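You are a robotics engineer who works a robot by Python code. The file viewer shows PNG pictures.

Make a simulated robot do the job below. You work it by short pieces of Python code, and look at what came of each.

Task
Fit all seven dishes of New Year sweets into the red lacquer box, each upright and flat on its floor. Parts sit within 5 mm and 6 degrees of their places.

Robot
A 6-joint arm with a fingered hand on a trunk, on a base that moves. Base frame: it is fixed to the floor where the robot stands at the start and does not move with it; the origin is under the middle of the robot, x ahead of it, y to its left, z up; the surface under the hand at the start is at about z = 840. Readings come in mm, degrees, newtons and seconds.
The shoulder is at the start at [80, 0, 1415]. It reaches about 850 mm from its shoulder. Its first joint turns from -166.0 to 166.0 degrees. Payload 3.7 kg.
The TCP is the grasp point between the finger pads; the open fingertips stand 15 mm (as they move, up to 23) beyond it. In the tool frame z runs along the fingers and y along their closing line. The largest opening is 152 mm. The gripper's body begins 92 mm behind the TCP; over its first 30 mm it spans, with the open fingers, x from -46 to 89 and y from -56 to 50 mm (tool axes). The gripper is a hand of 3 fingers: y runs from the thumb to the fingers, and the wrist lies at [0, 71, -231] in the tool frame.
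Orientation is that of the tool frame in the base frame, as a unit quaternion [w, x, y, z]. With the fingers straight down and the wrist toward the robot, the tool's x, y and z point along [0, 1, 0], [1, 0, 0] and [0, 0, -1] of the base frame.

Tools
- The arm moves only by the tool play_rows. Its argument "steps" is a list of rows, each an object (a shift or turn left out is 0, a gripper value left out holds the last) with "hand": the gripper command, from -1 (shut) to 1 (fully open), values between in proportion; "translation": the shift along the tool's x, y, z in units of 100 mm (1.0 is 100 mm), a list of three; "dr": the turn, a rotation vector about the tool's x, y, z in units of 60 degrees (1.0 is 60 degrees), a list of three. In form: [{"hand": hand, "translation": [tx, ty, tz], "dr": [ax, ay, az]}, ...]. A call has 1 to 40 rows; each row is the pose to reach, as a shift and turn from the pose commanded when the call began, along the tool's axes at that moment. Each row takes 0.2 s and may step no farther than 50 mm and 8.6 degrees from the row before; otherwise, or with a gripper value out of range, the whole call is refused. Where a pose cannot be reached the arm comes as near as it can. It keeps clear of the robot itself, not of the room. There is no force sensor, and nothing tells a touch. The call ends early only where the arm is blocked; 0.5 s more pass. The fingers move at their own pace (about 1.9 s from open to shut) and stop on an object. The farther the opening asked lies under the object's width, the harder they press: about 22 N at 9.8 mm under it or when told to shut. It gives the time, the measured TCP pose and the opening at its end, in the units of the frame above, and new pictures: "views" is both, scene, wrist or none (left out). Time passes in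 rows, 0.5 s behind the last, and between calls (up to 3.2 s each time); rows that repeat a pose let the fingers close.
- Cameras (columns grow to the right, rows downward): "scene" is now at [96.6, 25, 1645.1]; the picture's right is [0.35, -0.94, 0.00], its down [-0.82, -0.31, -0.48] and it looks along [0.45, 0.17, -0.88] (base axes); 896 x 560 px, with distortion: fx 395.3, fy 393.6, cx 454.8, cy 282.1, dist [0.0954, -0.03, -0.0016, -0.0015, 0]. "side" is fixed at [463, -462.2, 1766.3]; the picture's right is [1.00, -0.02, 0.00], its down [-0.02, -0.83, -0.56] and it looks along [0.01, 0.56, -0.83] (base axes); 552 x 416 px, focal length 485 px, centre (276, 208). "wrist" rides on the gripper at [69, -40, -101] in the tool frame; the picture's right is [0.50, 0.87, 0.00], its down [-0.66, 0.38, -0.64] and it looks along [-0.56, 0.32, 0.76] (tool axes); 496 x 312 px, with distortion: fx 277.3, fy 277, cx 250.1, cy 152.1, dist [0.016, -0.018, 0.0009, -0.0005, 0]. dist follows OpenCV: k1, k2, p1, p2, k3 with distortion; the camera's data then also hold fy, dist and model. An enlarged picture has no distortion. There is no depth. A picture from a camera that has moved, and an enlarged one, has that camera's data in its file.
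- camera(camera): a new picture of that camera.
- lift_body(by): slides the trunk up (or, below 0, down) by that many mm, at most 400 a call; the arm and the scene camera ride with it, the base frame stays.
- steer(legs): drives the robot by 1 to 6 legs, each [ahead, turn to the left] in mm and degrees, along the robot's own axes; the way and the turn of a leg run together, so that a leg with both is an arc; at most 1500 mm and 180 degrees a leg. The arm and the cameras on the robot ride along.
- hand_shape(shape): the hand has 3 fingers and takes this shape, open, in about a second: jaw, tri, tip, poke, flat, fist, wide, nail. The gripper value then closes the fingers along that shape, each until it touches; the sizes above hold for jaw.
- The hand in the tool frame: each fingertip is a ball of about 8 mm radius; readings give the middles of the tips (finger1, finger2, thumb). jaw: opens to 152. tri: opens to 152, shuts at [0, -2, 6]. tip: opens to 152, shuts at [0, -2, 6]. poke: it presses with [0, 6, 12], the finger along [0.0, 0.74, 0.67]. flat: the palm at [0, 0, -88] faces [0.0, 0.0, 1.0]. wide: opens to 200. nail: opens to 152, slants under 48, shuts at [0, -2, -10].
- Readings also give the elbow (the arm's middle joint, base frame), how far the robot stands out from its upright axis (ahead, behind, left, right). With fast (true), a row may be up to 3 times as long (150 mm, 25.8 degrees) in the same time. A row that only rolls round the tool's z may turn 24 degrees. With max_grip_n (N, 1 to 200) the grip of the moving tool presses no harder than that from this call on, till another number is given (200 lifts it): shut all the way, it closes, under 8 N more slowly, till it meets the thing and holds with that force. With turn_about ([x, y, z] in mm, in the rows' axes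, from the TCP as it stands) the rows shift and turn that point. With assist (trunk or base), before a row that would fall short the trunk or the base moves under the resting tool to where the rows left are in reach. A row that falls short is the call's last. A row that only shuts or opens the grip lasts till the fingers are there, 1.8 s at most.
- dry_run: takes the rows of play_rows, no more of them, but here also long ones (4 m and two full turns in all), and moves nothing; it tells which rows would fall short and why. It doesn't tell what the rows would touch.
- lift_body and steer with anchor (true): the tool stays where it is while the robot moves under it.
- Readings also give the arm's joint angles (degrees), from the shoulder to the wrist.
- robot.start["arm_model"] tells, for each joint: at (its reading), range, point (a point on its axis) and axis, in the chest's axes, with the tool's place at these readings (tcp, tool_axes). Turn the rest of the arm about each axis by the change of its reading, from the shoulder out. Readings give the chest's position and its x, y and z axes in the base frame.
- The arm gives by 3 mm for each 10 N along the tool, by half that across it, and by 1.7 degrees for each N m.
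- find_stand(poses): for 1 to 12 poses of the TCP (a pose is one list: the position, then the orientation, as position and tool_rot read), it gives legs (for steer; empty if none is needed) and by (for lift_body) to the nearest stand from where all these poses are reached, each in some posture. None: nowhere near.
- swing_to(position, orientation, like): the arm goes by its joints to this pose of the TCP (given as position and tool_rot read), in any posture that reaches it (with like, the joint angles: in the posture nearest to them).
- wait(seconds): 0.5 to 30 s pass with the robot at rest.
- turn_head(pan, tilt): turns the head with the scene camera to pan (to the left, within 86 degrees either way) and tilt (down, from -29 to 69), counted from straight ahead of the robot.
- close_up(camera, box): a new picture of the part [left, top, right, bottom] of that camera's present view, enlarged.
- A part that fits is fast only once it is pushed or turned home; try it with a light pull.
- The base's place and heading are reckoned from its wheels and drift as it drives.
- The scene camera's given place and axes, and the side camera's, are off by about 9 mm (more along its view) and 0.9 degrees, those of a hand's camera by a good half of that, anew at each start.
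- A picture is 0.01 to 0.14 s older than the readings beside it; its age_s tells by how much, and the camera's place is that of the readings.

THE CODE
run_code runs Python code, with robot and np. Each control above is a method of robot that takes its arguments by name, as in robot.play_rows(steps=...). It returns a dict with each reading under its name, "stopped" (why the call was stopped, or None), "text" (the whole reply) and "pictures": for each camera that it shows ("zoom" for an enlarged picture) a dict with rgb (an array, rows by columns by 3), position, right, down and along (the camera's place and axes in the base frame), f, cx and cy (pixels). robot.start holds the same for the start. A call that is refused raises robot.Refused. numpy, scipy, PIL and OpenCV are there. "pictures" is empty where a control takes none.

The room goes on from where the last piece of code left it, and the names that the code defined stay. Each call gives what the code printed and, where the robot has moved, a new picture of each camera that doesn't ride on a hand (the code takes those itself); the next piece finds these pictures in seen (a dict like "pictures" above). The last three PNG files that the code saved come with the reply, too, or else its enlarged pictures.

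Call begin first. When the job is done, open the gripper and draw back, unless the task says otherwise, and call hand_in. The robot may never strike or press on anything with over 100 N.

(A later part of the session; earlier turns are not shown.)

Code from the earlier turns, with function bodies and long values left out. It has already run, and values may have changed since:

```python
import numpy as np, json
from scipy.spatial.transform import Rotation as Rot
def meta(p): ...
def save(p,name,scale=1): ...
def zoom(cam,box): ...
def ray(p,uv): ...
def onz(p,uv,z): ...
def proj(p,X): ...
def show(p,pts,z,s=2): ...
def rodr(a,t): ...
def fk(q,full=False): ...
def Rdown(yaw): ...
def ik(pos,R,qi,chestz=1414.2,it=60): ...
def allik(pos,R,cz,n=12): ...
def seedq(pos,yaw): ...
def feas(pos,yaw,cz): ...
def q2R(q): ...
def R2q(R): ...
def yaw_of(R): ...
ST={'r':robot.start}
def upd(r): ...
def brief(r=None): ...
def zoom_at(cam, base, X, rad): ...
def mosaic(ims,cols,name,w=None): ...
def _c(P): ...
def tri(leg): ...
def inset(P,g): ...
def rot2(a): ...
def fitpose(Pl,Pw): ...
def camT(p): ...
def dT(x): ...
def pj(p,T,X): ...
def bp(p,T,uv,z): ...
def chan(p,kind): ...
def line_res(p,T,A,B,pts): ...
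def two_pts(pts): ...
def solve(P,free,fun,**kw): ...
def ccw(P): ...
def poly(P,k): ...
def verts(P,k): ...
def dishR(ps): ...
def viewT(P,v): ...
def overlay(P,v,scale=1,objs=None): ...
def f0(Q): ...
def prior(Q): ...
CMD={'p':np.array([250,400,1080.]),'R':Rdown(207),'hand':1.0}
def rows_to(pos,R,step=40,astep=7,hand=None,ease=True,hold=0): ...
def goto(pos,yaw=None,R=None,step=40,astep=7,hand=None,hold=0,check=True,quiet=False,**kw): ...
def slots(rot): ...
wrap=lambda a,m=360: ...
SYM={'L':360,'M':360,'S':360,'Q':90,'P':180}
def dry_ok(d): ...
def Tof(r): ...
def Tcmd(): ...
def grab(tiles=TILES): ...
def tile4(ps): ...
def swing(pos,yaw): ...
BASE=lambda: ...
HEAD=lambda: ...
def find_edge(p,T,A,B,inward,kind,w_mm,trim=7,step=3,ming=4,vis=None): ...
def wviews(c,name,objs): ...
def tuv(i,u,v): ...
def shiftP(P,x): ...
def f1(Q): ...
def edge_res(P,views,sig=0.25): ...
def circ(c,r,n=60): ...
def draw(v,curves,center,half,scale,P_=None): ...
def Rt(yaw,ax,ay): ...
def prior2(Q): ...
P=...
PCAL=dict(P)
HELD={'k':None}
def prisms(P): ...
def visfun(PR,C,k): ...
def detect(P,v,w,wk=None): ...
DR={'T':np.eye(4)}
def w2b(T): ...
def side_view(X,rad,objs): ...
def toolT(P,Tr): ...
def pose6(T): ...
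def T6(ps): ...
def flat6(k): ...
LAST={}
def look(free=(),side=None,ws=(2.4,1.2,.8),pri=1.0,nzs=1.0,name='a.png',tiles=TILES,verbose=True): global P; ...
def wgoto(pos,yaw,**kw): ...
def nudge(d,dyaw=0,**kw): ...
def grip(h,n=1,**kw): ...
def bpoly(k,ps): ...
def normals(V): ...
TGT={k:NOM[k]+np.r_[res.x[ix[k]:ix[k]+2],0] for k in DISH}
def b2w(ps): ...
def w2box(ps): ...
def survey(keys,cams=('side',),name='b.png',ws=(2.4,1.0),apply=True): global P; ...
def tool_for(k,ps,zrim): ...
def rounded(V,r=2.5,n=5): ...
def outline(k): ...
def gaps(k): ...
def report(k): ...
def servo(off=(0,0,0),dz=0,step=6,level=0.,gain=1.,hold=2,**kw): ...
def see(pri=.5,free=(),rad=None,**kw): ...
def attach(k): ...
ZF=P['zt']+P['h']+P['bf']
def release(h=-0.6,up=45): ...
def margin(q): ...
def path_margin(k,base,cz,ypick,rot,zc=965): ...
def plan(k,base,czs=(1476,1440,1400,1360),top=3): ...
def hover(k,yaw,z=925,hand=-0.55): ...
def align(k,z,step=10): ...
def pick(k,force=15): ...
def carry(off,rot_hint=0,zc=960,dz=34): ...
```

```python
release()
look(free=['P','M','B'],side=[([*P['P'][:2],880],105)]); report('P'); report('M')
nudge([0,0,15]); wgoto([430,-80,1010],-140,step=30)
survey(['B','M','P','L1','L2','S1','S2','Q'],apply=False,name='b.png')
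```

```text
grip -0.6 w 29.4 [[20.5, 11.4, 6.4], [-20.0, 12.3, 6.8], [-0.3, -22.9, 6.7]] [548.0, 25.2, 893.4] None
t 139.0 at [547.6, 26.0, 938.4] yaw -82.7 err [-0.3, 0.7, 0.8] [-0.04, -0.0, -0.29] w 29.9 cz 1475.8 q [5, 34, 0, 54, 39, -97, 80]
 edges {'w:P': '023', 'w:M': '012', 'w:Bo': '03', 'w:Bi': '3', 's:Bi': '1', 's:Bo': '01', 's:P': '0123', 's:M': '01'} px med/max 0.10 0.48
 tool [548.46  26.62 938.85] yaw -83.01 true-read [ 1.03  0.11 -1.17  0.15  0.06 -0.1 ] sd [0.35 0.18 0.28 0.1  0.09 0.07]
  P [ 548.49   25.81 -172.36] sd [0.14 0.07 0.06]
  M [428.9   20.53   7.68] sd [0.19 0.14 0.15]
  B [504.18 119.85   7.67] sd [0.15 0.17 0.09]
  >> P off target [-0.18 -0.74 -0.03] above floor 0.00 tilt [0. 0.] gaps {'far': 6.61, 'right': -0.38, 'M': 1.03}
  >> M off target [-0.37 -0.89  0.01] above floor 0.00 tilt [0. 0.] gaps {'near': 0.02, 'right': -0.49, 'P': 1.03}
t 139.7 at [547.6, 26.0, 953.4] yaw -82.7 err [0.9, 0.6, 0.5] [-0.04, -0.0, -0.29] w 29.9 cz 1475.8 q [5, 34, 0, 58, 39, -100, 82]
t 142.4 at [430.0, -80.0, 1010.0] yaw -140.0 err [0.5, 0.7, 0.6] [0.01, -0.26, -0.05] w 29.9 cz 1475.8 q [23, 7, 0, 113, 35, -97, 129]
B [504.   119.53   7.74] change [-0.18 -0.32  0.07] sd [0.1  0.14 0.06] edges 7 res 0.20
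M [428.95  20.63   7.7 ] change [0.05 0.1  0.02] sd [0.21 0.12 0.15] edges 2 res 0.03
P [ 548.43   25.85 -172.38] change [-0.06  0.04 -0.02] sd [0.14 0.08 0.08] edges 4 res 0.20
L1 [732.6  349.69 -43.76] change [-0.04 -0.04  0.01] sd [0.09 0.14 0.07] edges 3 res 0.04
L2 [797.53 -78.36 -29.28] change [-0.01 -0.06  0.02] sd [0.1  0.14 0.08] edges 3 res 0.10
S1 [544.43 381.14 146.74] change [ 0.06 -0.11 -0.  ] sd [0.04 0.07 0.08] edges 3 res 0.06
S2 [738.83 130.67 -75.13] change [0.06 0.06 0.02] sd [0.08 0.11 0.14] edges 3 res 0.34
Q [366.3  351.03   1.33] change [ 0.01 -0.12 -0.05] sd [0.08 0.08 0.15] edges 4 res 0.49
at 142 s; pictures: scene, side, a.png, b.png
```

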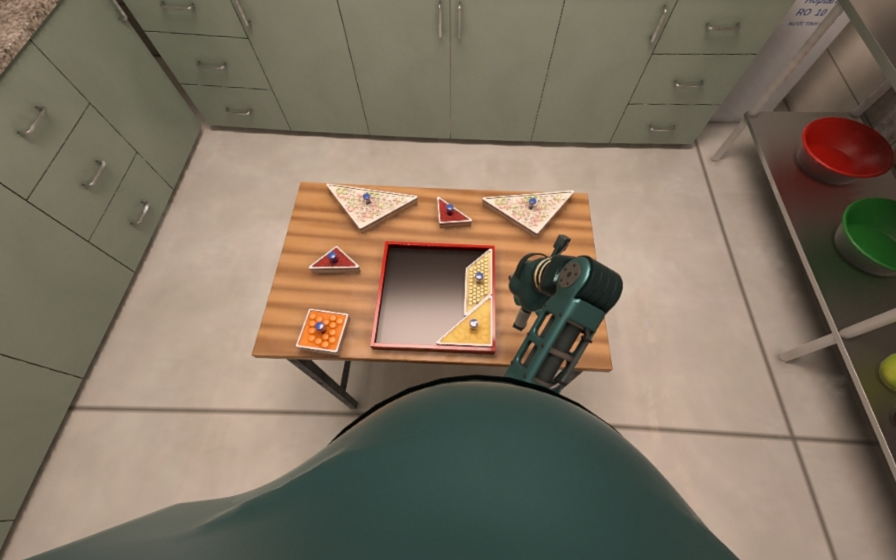

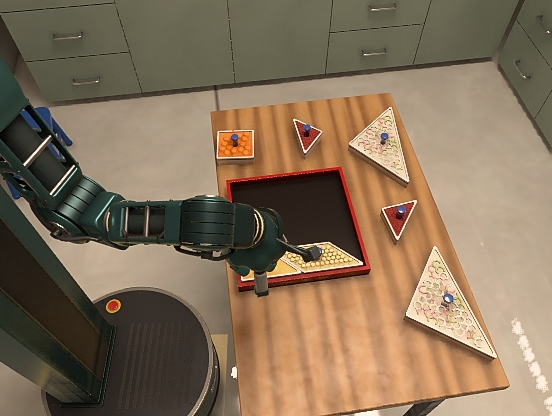

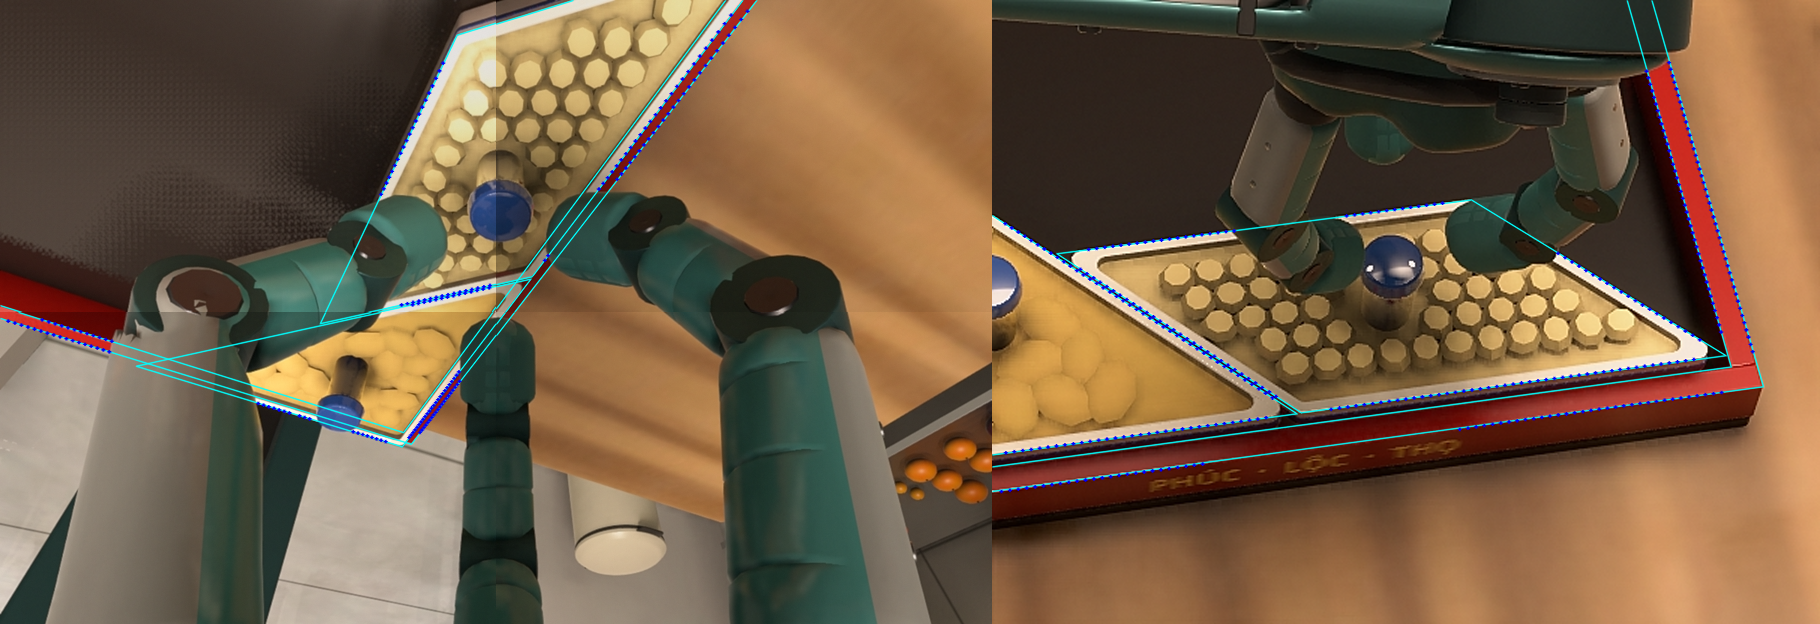

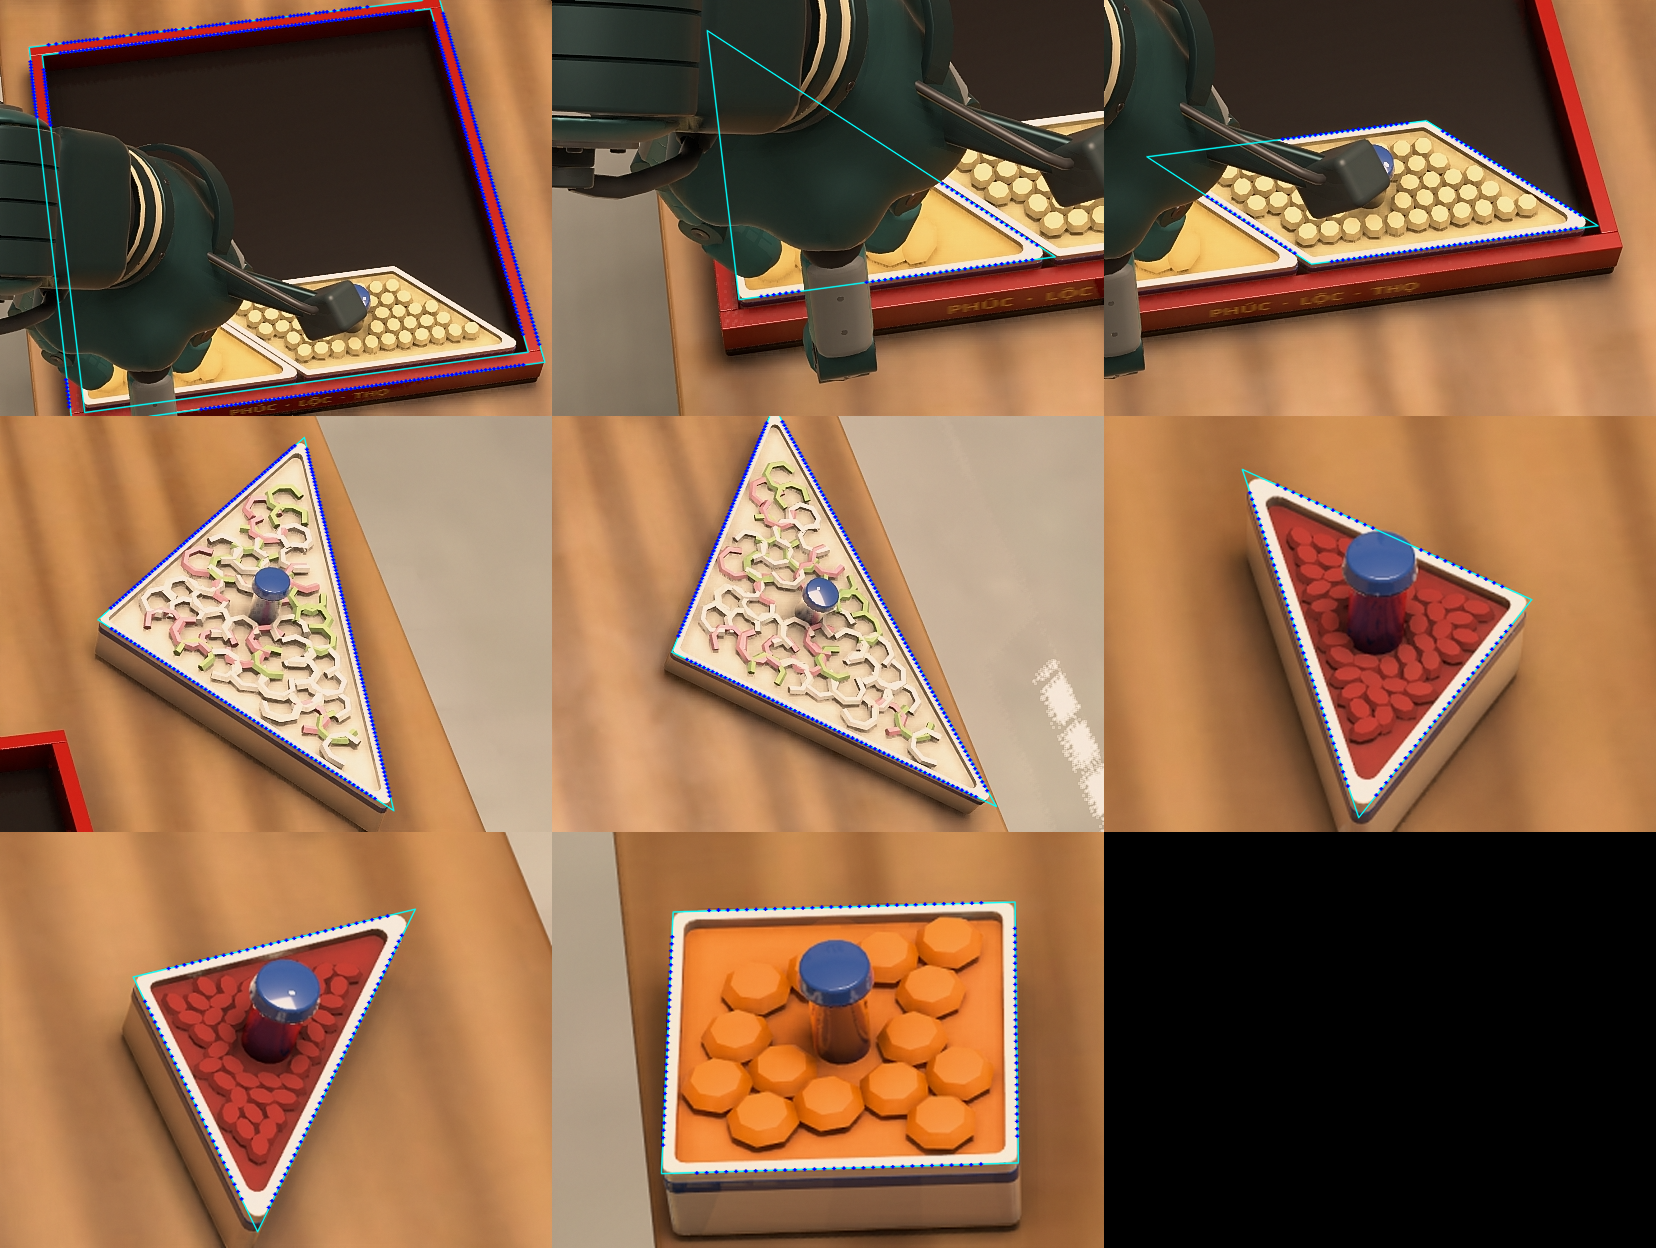

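```python
P['B']=PCAL['B'].copy()
def resync(r0,r1):
    a=r0['robot x, y, heading']; b=r1['robot x, y, heading']
    Rz=Rot.from_euler('z',b[2]-a[2],degrees=True).as_matrix()
    CMD['p']=Rz@(CMD['p']-[a[0],a[1],0])+[b[0],b[1],0]; CMD['R']=Rz@CMD['R']
r0=ST['r']; r=upd(robot.steer(legs=[[200,0]])); print(r['text']); resync(r0,r)
print(CMD['p'],yaw_of(CMD['R']))
```

```text
time_s: 144.5
position: [633.1, -78.3, 1008.9]
tool_rot: [0.001, 0.906, -0.422, 0.001]
gripper_width: 29.9
shape: tri
fingertips: [[20.0, 11.7, 5.5], [-20.0, 12.3, 6.8], [-0.3, -22.9, 6.7]]
joint angles: [22.7, 6.9, 0.0, 112.8, 35.1, -97.0, 128.8]
elbow: [351.0, -29.2, 1140.5]
trunk travel left (down, up): [-837.0, 3.0]
robot x, y, heading: [200.6, -0.2, 0.2]
stands out: [537.0, 268.0, 304.0, 304.0]
chest position: [203.8, 0.2, 1476.2]
chest axes: [[1.0, 0.0003, -0.0021], [-0.0003, 1.0, 0.0], [0.0021, 0.0, 1.0]]
head pan, tilt: [10.0, 61.9]
[ 633.31  -77.84 1010.  ] -139.7
at 145 s; pictures: scene, side
```

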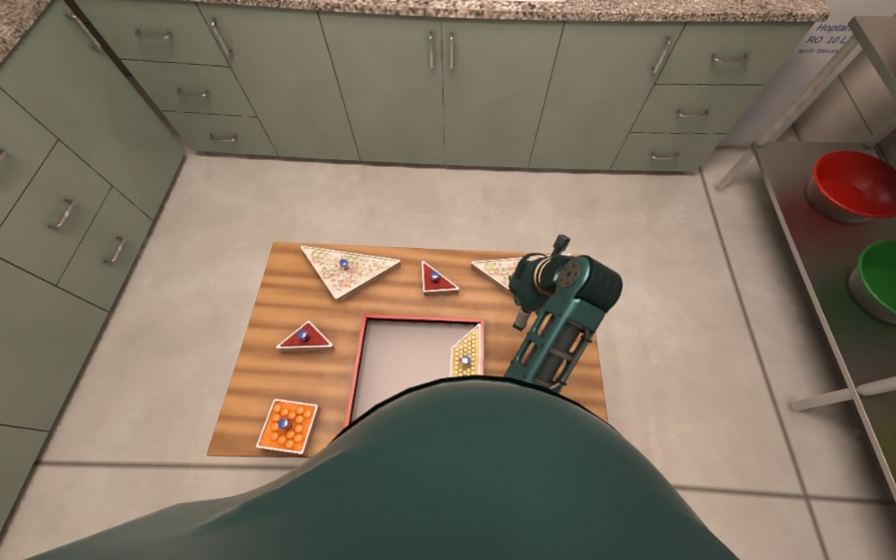

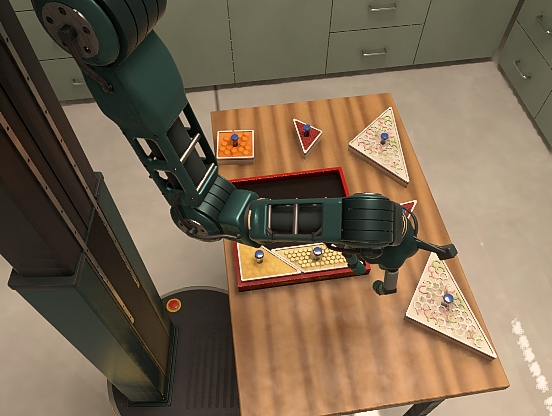

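```python
upd(robot.wait(seconds=1))
look(ws=(5,3,1.5,.8),nzs=4,name='a.png'); n1=(LAST['Tt'].copy(),LAST['Tr'].copy())
goto([660,150,1010],-130)
look(ws=(5,3,1.5,.8),nzs=4,name='b.png'); n2=(LAST['Tt'].copy(),LAST['Tr'].copy())
```

```text
edges {'w:Bi': '123', 'w:Bo': '0123', 'w:S2': '0', 'w:P': '0123', 'w:M': '012'} px med/max 0.13 0.45
 tool [ 632.63  -78.38 1009.77] yaw -139.81 true-read [ 1.7   0.18 -1.16  0.26  0.08  0.04] sd [0.22 0.15 0.31 0.05 0.06 0.05]
t 147.8 at [660, 150, 1010] yaw -130.0 err [-1.1, -1.0, -1.6] [-0.19, -0.18, -0.13] w 29.9 cz 1476.3 q [-16, 11, 0, 108, 21, -84, 150]
 edges {'w:Bi': '123', 'w:Bo': '0123', 'w:L1': '02', 'w:P': '012', 'w:S1': '0', 'w:Q': '0123', 'w:M': '12'} px med/max 0.12 0.74
 tool [ 658.89  151.18 1008.42] yaw -129.97 true-read [ 0.98  1.29 -0.46 -0.11  0.01  0.18] sd [0.1  0.26 0.11 0.05 0.03 0.03]
at 148 s; pictures: scene, side, a.png, b.png
```

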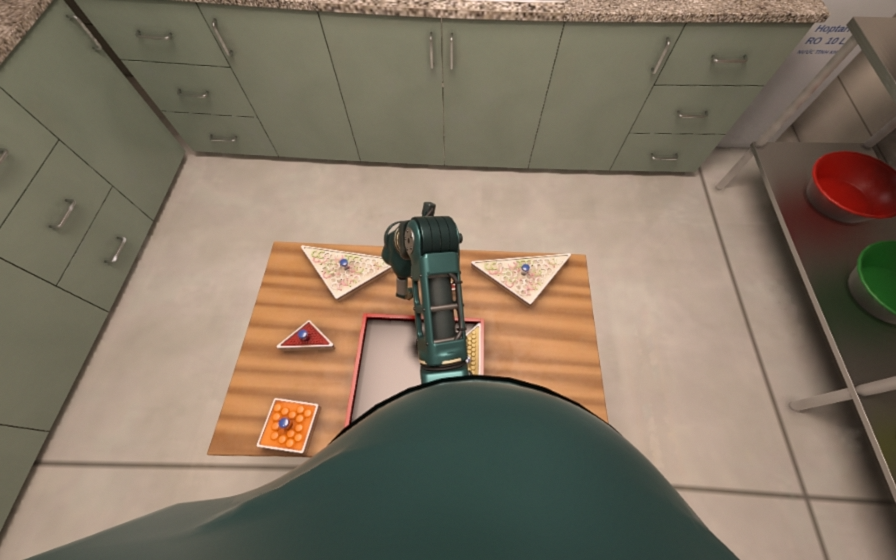

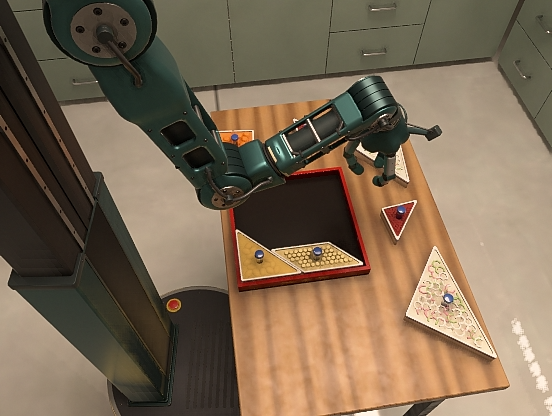

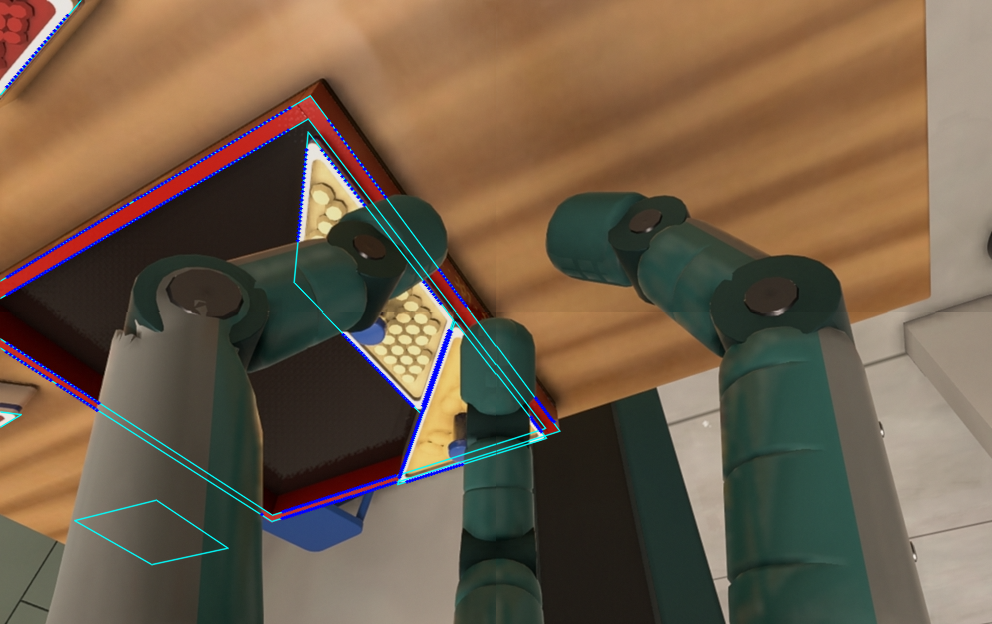

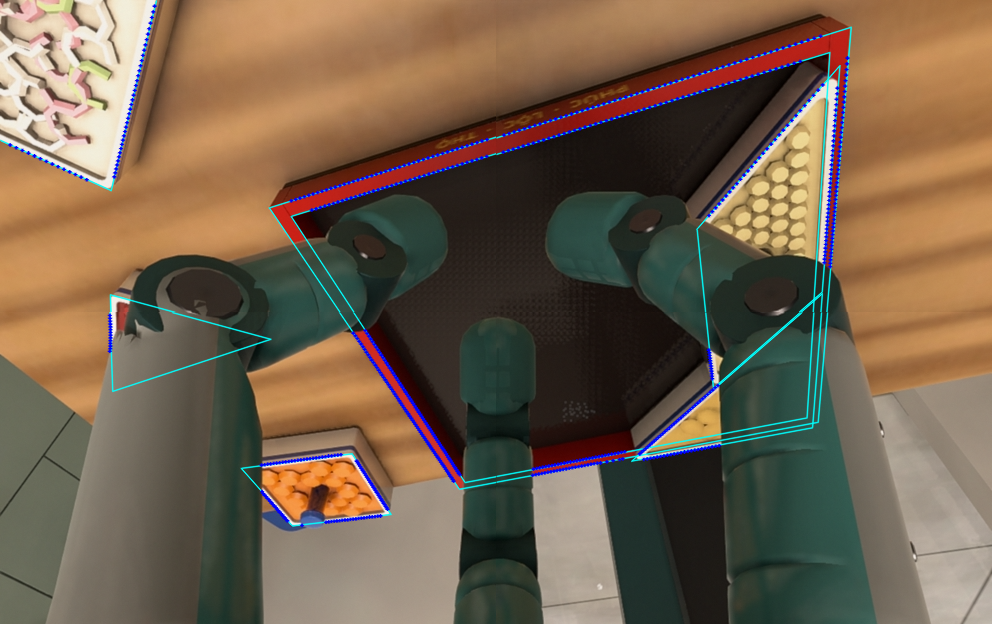

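```python
DR['T'][:3,3]=[1.1,.6,-.6]
def trunk(cz):
    by=cz-ST['r']['chest position'][2]; r0=ST['r']; r=upd(robot.lift_body(by=float(by))); CMD['p']=CMD['p']+[0,0,by]
    print('trunk',r['chest position'],'err',np.array(r['position'])-CMD['p'],r['stopped'])
goto([660,150,1030],-130)
trunk(1410)
hover('L1',-122)
```

```text
t 148.3 at [660, 150, 1030] yaw -130.0 err [-3.3, 0.5, -1.2] [0.07, -0.15, -0.13] w 29.9 cz 1476.2 q [-16, 12, 0, 110, 21, -87, 152]
trunk [202.2, -1.1, 1410.3] err [-3.   0.6 -0.9] None
t 152.1 at [731.5, 349.1, 950.6] yaw -122.0 err [-2.4, -0.0, -0.3] [-0.36, -0.02, -0.3] w 33.7 cz 1410.3 q [-35, 38, 0, 63, 16, -64, 155]
t 154.5 at [731.5, 349.1, 925.6] yaw -122.0 err [-2.3, -0.8, -2.6] [-0.32, -0.27, -0.3] w 33.7 cz 1410.3 q [-35, 38, 0, 58, 16, -59, 154]
 edges {'w:L1': '012', 'w:S1': '012', 'w:Q': '012', 'w:Bi': '12', 'w:Bo': '12', 'w:M': '12', 's:Bi': '1', 's:Bo': '12', 's:L1': '012'} px med/max 0.10 0.69
 tool [730.03 350.62 922.95] yaw -122.23 true-read [-0.1   0.75 -0.19  0.05 -0.01  0.08] sd [0.1  0.15 0.11 0.04 0.04 0.03]
  L1 [732.56 349.66 -43.76] sd [0.08 0.12 0.04]
moved [-0.07 -0.08  0.01] knob - tool [ 2.53 -0.96]
at 155 s; pictures: scene, side, a.png
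```

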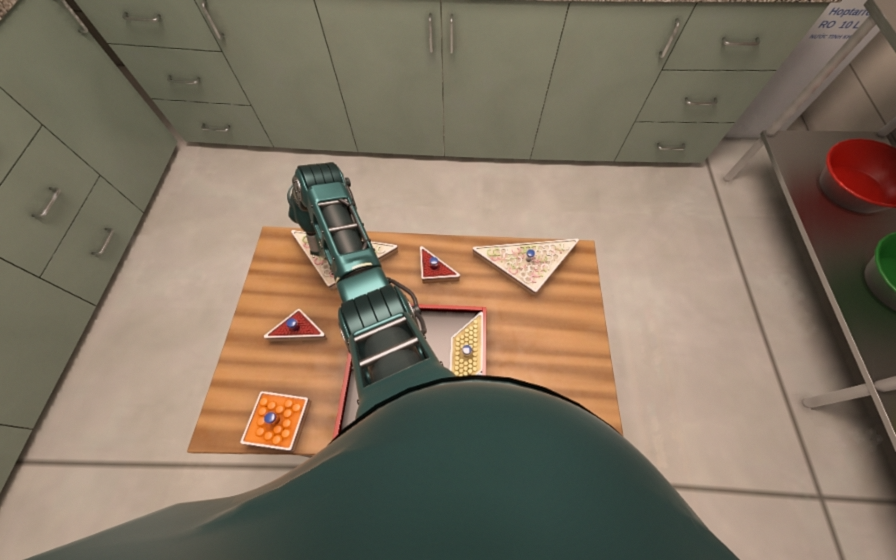

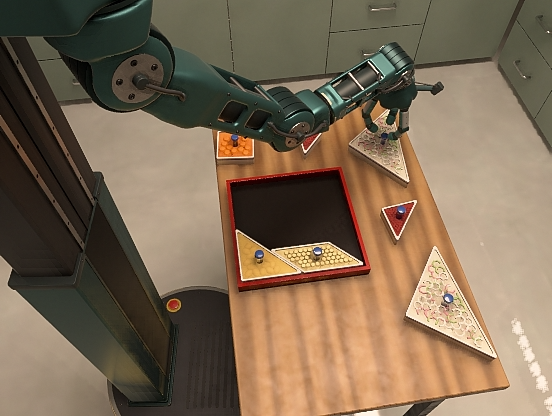

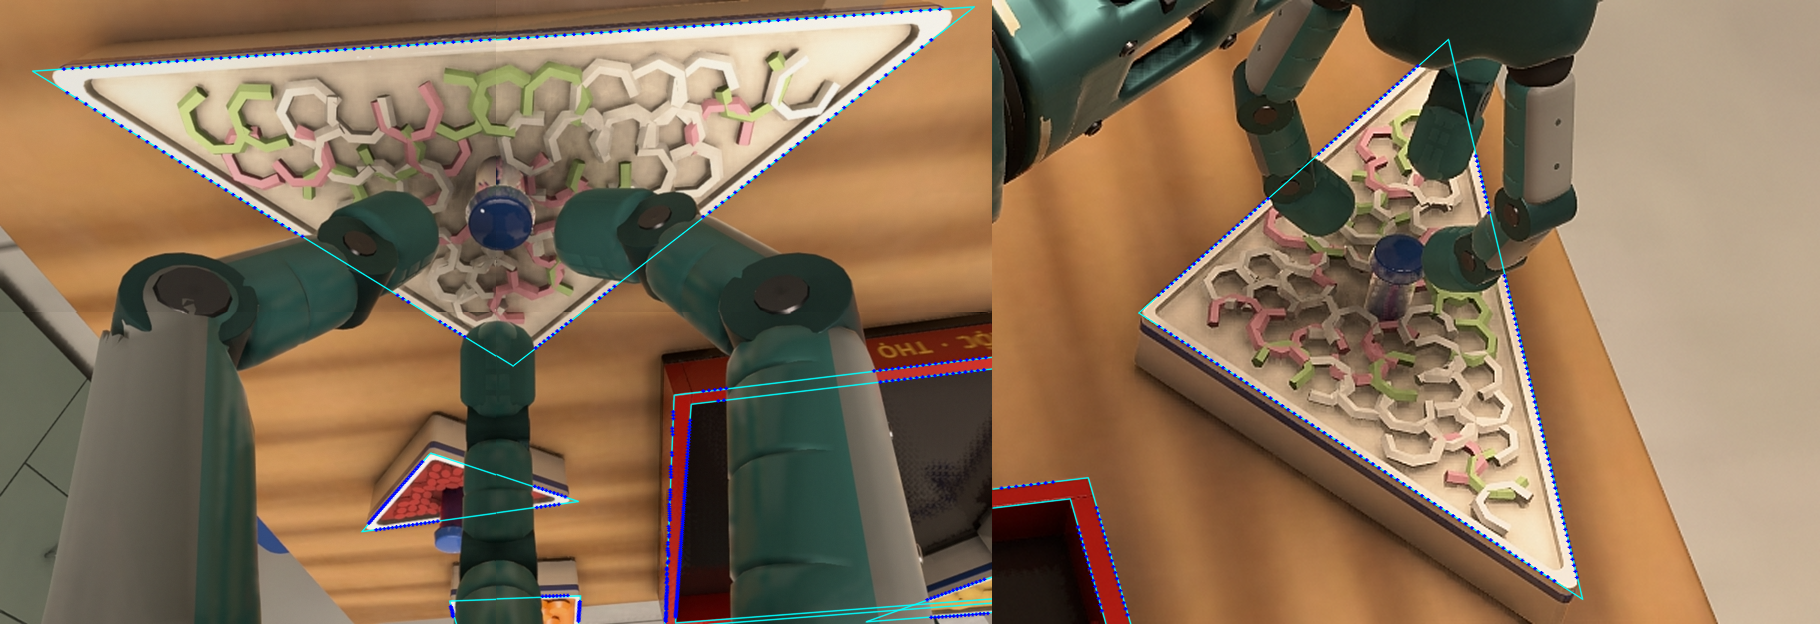

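```python
pick('L1',force=20)
```

```text
t 156.4 at [733.8, 347.7, 889.5] yaw -122.0 err [-2.0, -0.8, -3.5] [-0.32, -0.27, -0.3] w 33.7 cz 1410.3 q [-35, 39, 0, 47, 19, -50, 150]
at knob: error [-0.62  0.74  0.07] moved [ 0.03 -0.01 -0.03]
t 156.9 at [733.1, 348.4, 889.6] yaw -122.0 err [-2.9, -0.6, -2.7] [-0.32, -0.27, -0.3] w 33.7 cz 1410.3 q [-35, 39, 0, 47, 18, -50, 150]
grip -0.7 w 24.1 [[16.0, 9.1, 5.2], [-15.9, 8.9, 5.1], [0.1, -18.5, 5.9]] [730.1, 347.8, 886.9] None
grip -1 w 11.6 [[11.4, 7.5, 5.2], [-10.0, 5.9, 5.4], [-0.4, -13.4, 4.7]] [730.3, 348.1, 886.6] None
t 161.5 at [733.1, 348.4, 909.6] yaw -122.0 err [-2.4, 0.2, -2.0] [-0.32, -0.27, -0.3] w 11.6 cz 1410.3 q [-35, 38, 0, 54, 17, -56, 152]
 edges {'w:L1': '012', 'w:S1': '012', 'w:Bi': '12', 'w:Bo': '12', 'w:M': '1', 's:Bi': '1', 's:Bo': '12', 's:L1': '012'} px med/max 0.08 0.47
 tool [732.72 349.73 908.52] yaw -122.29 true-read [ 0.11  1.46  0.52  0.01  0.16 -0.1 ] sd [0.12 0.19 0.18 0.04 0.05 0.05]
  L1 [733.6  349.99 -43.91 890.42  -0.13   0.15] sd [0.1  0.14 0.05 0.16 0.1  0.08]
  in hand [ 0.56 -0.72 18.11] normal [0.0037, -0.0016, -1.0] yaw 78.38
at 162 s; pictures: scene, side, a.png
```

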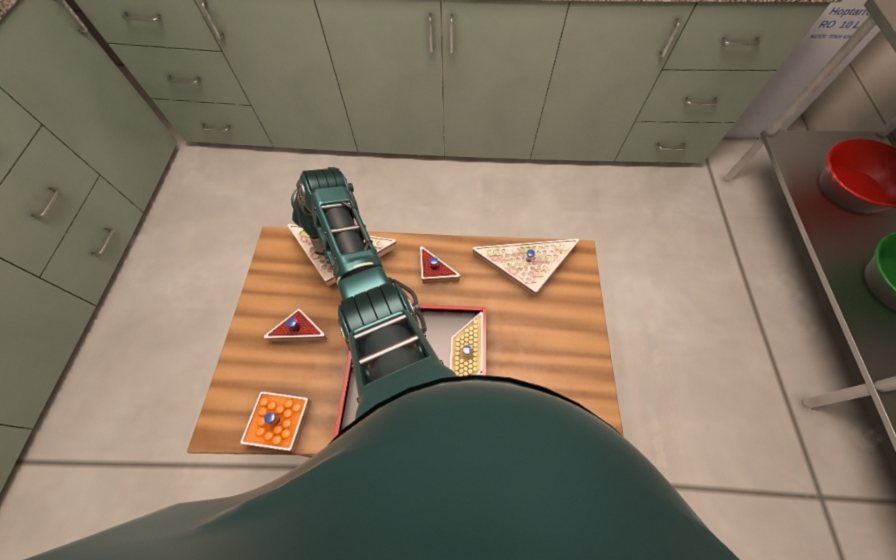

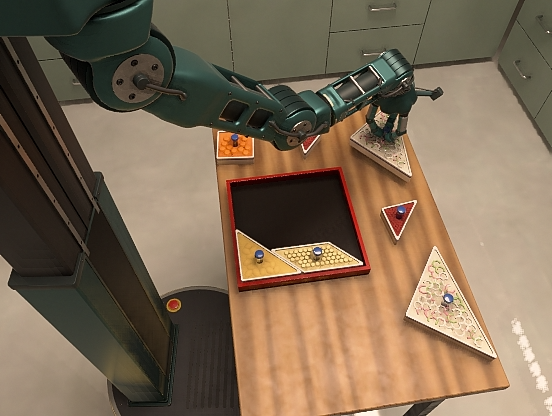

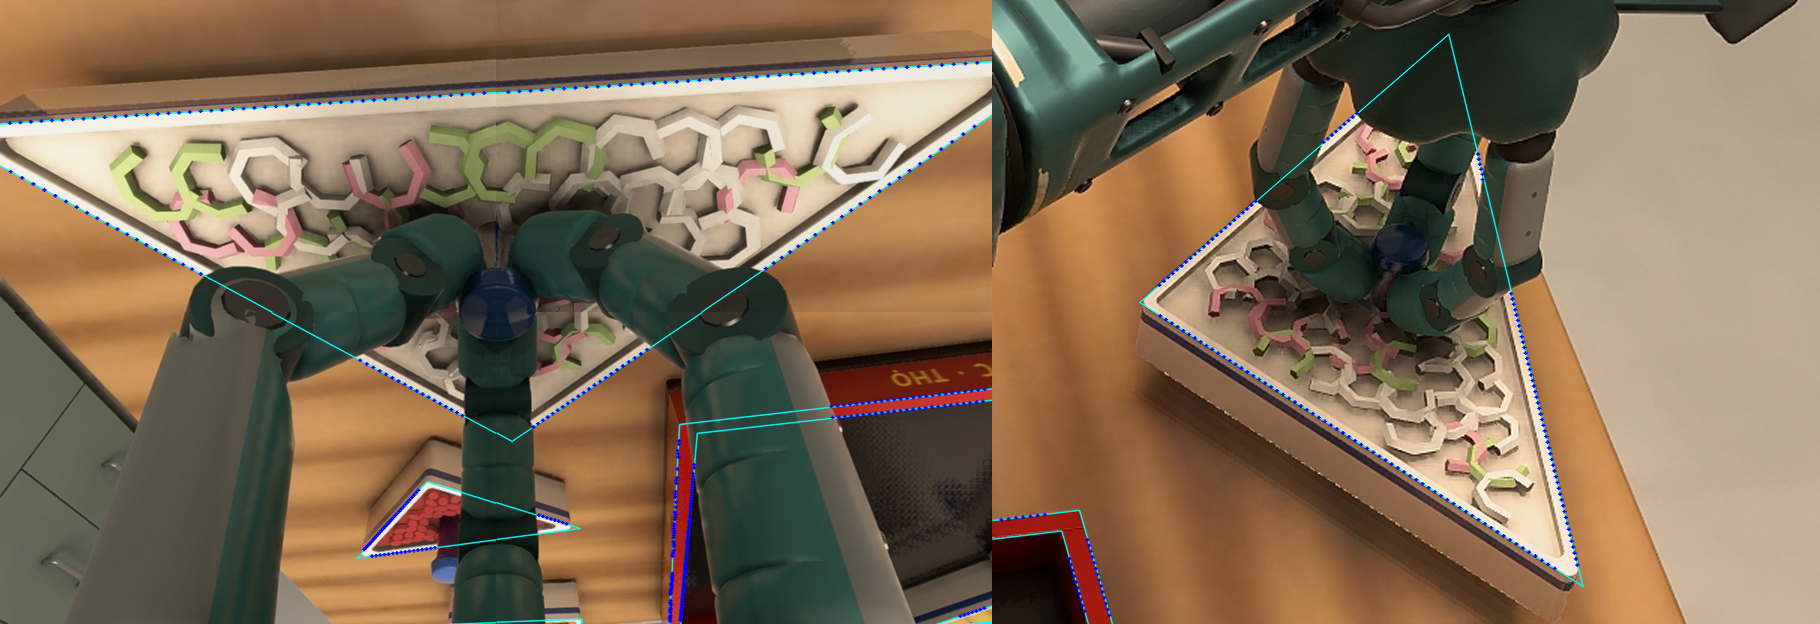

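```python
carry((-2,4.3,0),0,zc=963)
servo((-2,4.3,0),28,level=.7); see()
```

```text
t 163.8 at [733.1, 348.4, 963.0] yaw -122.0 err [-4.0, 1.7, 0.8] [-0.32, -0.27, -0.3] w 11.6 cz 1410.3 q [-35, 38, 0, 65, 15, -67, 156]
turn 6.658015847896479 to yaw -115.63453337077533
t 167.7 at [587.2, 133.5, 963.6] yaw -115.6 err [-2.3, 0.1, -3.0] [-0.06, 0.25, -0.24] w 11.9 cz 1410.3 q [-14, 2, 0, 123, 29, -96, 141]
t 170.2 at [587.2, 133.5, 928.3] yaw -115.6 err [-3.6, 0.2, -1.0] [-0.06, 0.25, -0.24] w 12.0 cz 1410.3 q [-15, 0, 0, 118, 29, -89, 138]
 edges {'w:Bi': '123', 'w:Bo': '123', 'w:L1': '012', 'w:P': '02', 'w:Q': '12', 'w:M': '12', 's:L1': '012', 's:S2': '02', 's:P': '12'} px med/max 0.13 0.77
 tool [585.25 135.01 927.36] yaw -115.85 true-read [0.2  1.15 0.25 0.1  0.11 0.03] sd [0.05 0.14 0.09 0.04 0.04 0.03]
  L1 [586.13 135.29 -37.5  909.28   0.16   0.32] sd [0.07 0.12 0.04 0.11 0.08 0.08]
  in hand [ 0.72 -0.69 18.07] normal [0.0035, 0.0033, -1.0] yaw 78.35
  >> L1 off target [-4.01  5.79 -0.24] above floor 33.67 tilt [0.16 0.32] gaps {'far': 3.99, 'left': 0.93, 'P': 3.09}
t 171.5 at [589.3, 132.3, 922.6] yaw -115.4 err [-3.1, 0.3, -2.4] [0.15, -0.13, -0.04] w 12.0 cz 1410.3 q [-14, -1, 0, 117, 30, -88, 136]
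 edges {'w:Bi': '123', 'w:Bo': '123', 'w:L1': '012', 'w:P': '02', 'w:Q': '12', 'w:M': '12', 's:L1': '012', 's:S2': '02', 's:P': '123', 's:M': '1'} px med/max 0.12 0.72
 tool [587.3  133.9  920.74] yaw -115.34 true-read [-1.11  0.84 -0.7   0.06  0.06  0.14] sd [0.05 0.14 0.08 0.05 0.04 0.03]
  L1 [588.28 134.24 -37.   902.65   0.3   -0.08] sd [0.07 0.11 0.04 0.1  0.08 0.08]
  in hand [ 0.68 -0.69 18.09] normal [0.0045, 0.0034, -1.0] yaw 78.34
  >> L1 off target [-2.01  4.46  0.26] above floor 27.04 tilt [ 0.3  -0.08] gaps {'far': 1.82, 'left': 1.89, 'right': 8.77, 'P': 4.2}
at 171 s; pictures: scene, side, a.png
```

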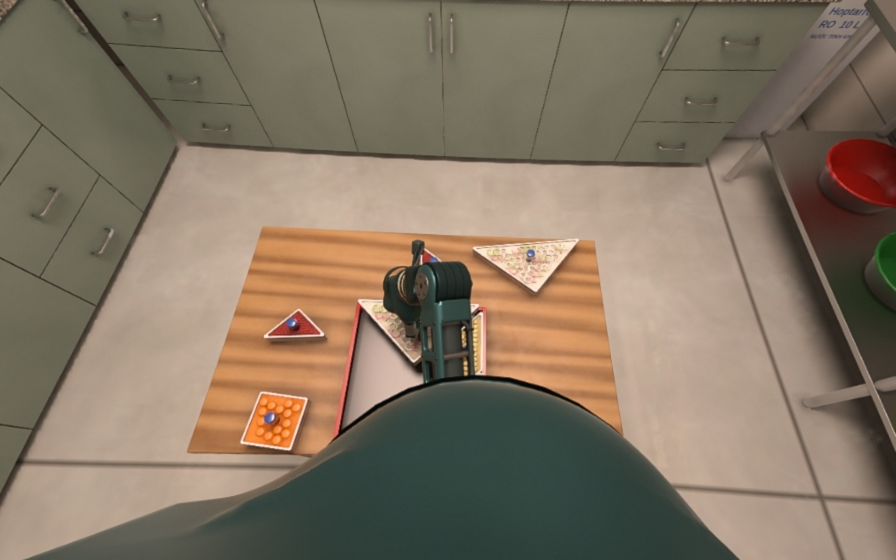

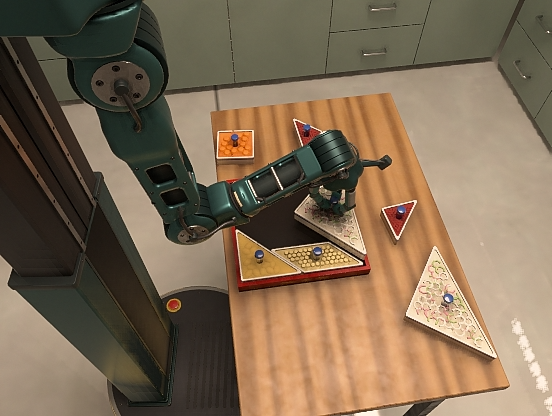

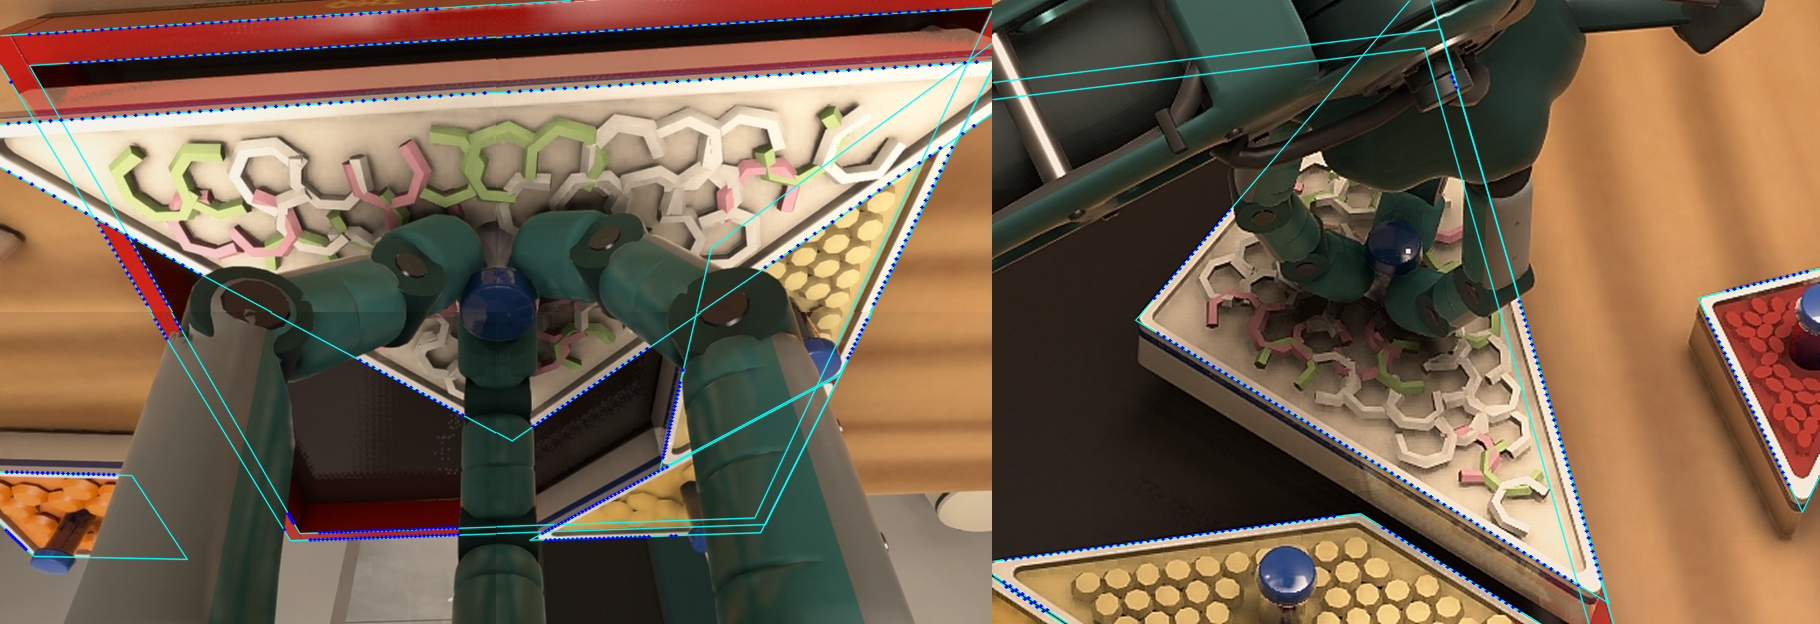

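```python
def entered(dz,tol=1.5):
    k=HELD['k']; assert abs(P[k][3]-ZF-dz)<tol and np.abs(P[k][4:]).max()<1.3,'did not go down freely'
servo((-2.2,3.8,0),19,step=4,gain=.8); see(name=None); entered(19)
assert min(gaps('L1').values())>1
servo((-2,3.6,0),12,step=3,gain=.7); see(name=None); entered(12)
servo((-1,1.8,0),2.5,step=3,gain=.8); see(); entered(2.5)
```

```text
t 173.6 at [589.3, 131.8, 914.6] yaw -115.6 err [-2.5, 0.2, -0.3] [0.04, -0.11, -0.31] w 12.0 cz 1410.3 q [-14, -1, 0, 116, 29, -86, 136]
 edges {'w:Bi': '123', 'w:Bo': '123', 'w:L1': '012', 'w:P': '02', 'w:Q': '12', 'w:M': '12', 's:Bo': '1', 's:L1': '012', 's:S2': '02', 's:P': '123', 's:M': '1'} px med/max 0.14 0.77
 tool [587.22 132.58 913.79] yaw -115.85 true-read [ 0.41  0.55 -0.77  0.12  0.03  0.14] sd [0.04 0.15 0.06 0.05 0.04 0.03]
  L1 [588.23 132.9  -37.52 895.77   0.28  -0.05] sd [0.07 0.11 0.04 0.09 0.07 0.08]
  in hand [ 0.72 -0.71 18.03] normal [0.0042, 0.0038, -1.0] yaw 78.34
  >> L1 off target [-2.25  3.14 -0.27] above floor 20.16 tilt [ 0.28 -0.05] gaps {'far': 2.04, 'left': 3.58, 'right': 7.08, 'P': 2.54}
t 175.7 at [589.4, 132.1, 906.4] yaw -115.4 err [-3.3, -0.7, -0.0] [-0.07, -0.08, -0.02] w 12.0 cz 1410.3 q [-14, -1, 0, 114, 30, -85, 134]
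 edges {'w:Bi': '123', 'w:Bo': '123', 'w:L1': '012', 'w:P': '02', 'w:Q': '13', 'w:M': '12', 's:Bo': '1', 's:L1': '012', 's:S2': '02', 's:P': '123', 's:M': '1'} px med/max 0.12 0.68
 tool [587.71 132.79 905.46] yaw -115.37 true-read [-0.39  0.39 -0.68  0.04  0.13  0.08] sd [0.05 0.13 0.06 0.04 0.03 0.03]
  L1 [588.7  133.23 -37.   887.45   0.24  -0.05] sd [0.06 0.11 0.05 0.09 0.08 0.08]
  in hand [ 0.66 -0.8  18.01] normal [0.0031, 0.0026, -1.0] yaw 78.37
  >> L1 off target [-1.74  3.41  0.25] above floor 11.84 tilt [ 0.24 -0.05] gaps {'far': 1.56, 'left': 2.97, 'right': 7.69, 'P': 3.62}
t 178.0 at [590.1, 130.9, 897.1] yaw -115.6 err [-2.1, 0.5, -1.3] [0.04, -0.11, -0.27] w 11.9 cz 1410.3 q [-14, -2, 0, 112, 30, -83, 133]
 edges {'w:Bi': '123', 'w:Bo': '123', 'w:L1': '012', 'w:P': '012', 'w:Q': '1', 'w:M': '12', 's:Bo': '1', 's:L1': '012', 's:S2': '02', 's:P': '123', 's:M': '1'} px med/max 0.12 1.46
 tool [589.51 132.06 895.06] yaw -115.90 true-read [ 1.09  0.19 -0.42  0.17 -0.03  0.06] sd [0.06 0.14 0.05 0.05 0.03 0.04]
  L1 [590.49 132.44 -37.55 877.04   0.3   -0.09] sd [0.07 0.1  0.05 0.09 0.07 0.07]
  in hand [ 0.69 -0.76 18.02] normal [0.002, 0.0047, -1.0] yaw 78.35
  >> L1 off target [-0.07  2.38 -0.3 ] above floor 1.44 tilt [ 0.3  -0.09] gaps {'far': -0.22, 'left': 4.36, 'right': 6.31, 'P': 3.5}
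at 178 s; pictures: scene, side, a.png
```

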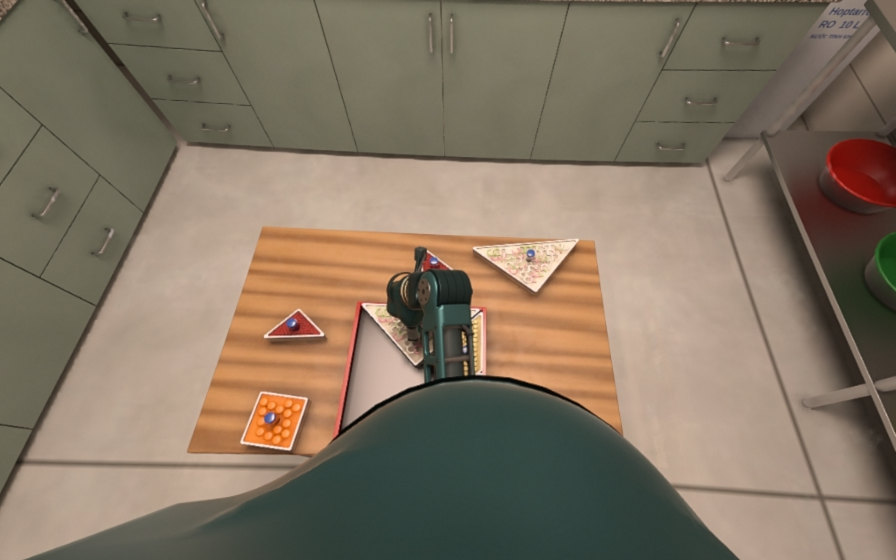

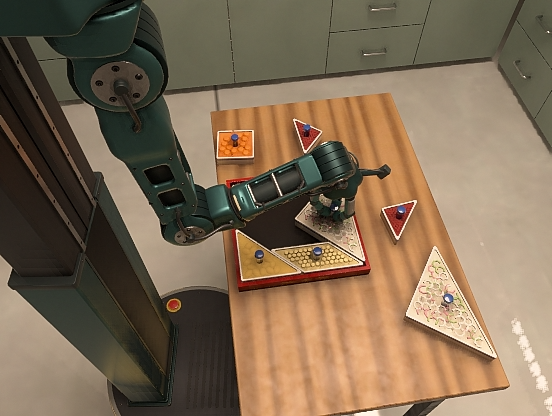

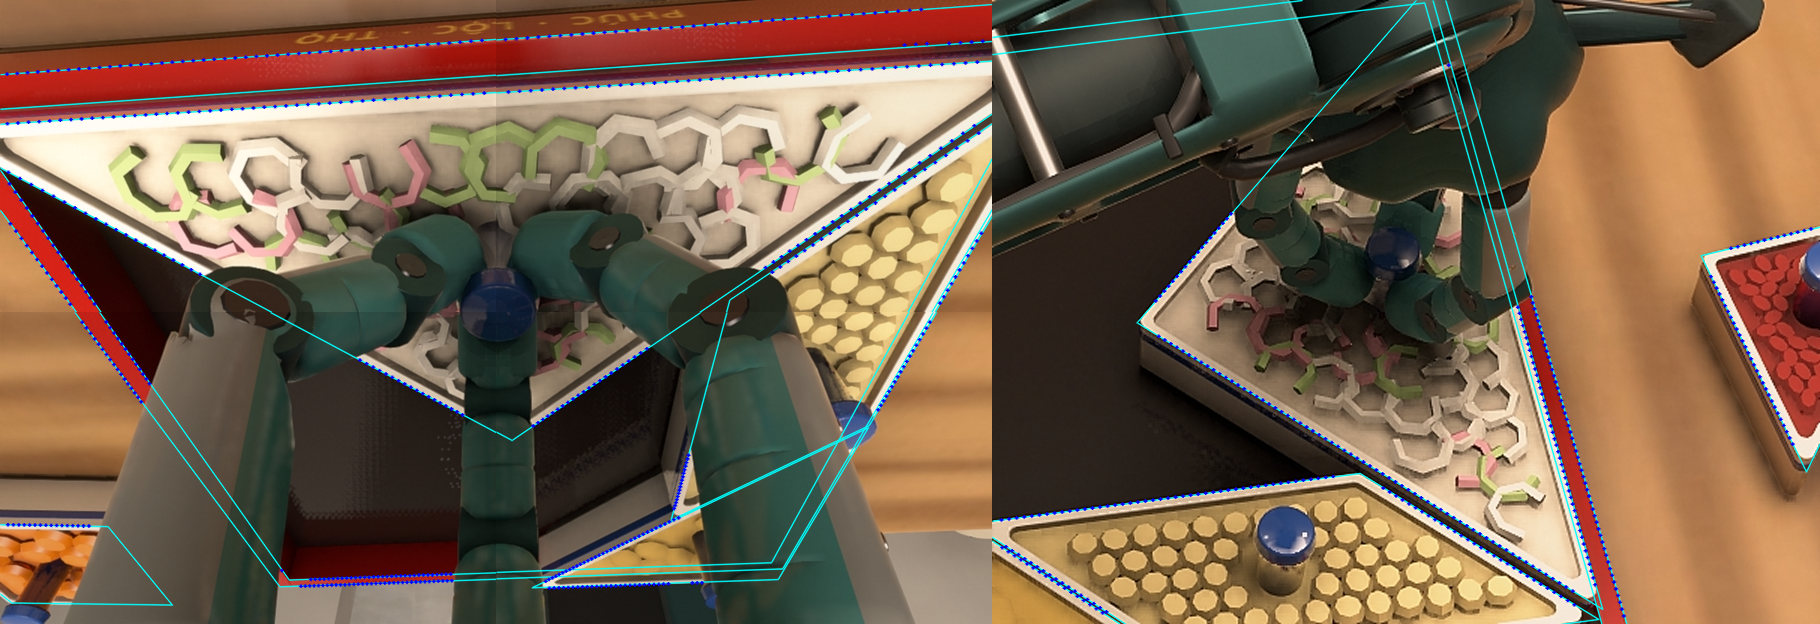

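```python
def servo(off=(0,0,0),dz=0,step=6,level=0.,gain=1.,ygain=None,hold=2,**kw):
    k=HELD['k']; g=b2w(TGT[k]+np.array(off,float)); ps=P[k]
    dyaw=wrap(g[2]-ps[2],SYM[k[0]])
    dyaw=dyaw*ygain if ygain is not None else (dyaw*.4 if abs(dyaw)<.4 else dyaw-np.sign(dyaw)*.2)
    dR=Rot.from_euler('z',dyaw,degrees=True).as_matrix()@Rot.from_rotvec(-np.radians([ps[4],ps[5],0])*level).as_matrix()
    c=np.array([ps[0],ps[1],ps[3]]); tp=LAST['Tt'][:3,3]
    d=np.r_[(g[:2]-c[:2])*gain,ZF+dz-c[2]]+dR@(tp-c)-(tp-c)
    Rb=DR['T'][:3,:3]
    return goto(CMD['p']+Rb.T@d,R=Rb.T@dR@Rb@CMD['R'],step=step,astep=3,hold=hold,**kw)
servo((0,.2,0),1,step=1,gain=.9); see()
```

```text
t 180.1 at [590.5, 129.0, 896.7] yaw -115.5 err [-2.6, 0.4, 0.1] [0.04, -0.11, -0.39] w 11.5 cz 1410.3 q [-14, -2, 0, 112, 30, -83, 133]
 edges {'w:Bi': '123', 'w:Bo': '123', 'w:L1': '012', 'w:P': '02', 'w:Q': '13', 'w:M': '12', 's:Bo': '1', 's:L1': '012', 's:S2': '02', 's:P': '123', 's:M': '1'} px med/max 0.16 1.03
 tool [588.63 130.68 896.49] yaw -115.81 true-read [-0.22  0.08 -0.76  0.26  0.03  0.05] sd [0.08 0.15 0.05 0.05 0.04 0.05]
  L1 [589.68 130.99 -37.43 878.28   0.12  -0.32] sd [0.1  0.13 0.06 0.12 0.08 0.11]
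  in hand [ 0.76 -0.72 18.22] normal [-0.0009, 0.0032, -1.0] yaw 78.38
  >> L1 off target [-1.06  1.05 -0.18] above floor 2.67 tilt [ 0.12 -0.32] gaps {'far': 0.95, 'left': 5.68, 'right': 4.98, 'P': 2.09}
at 180 s; pictures: scene, side, a.png
```

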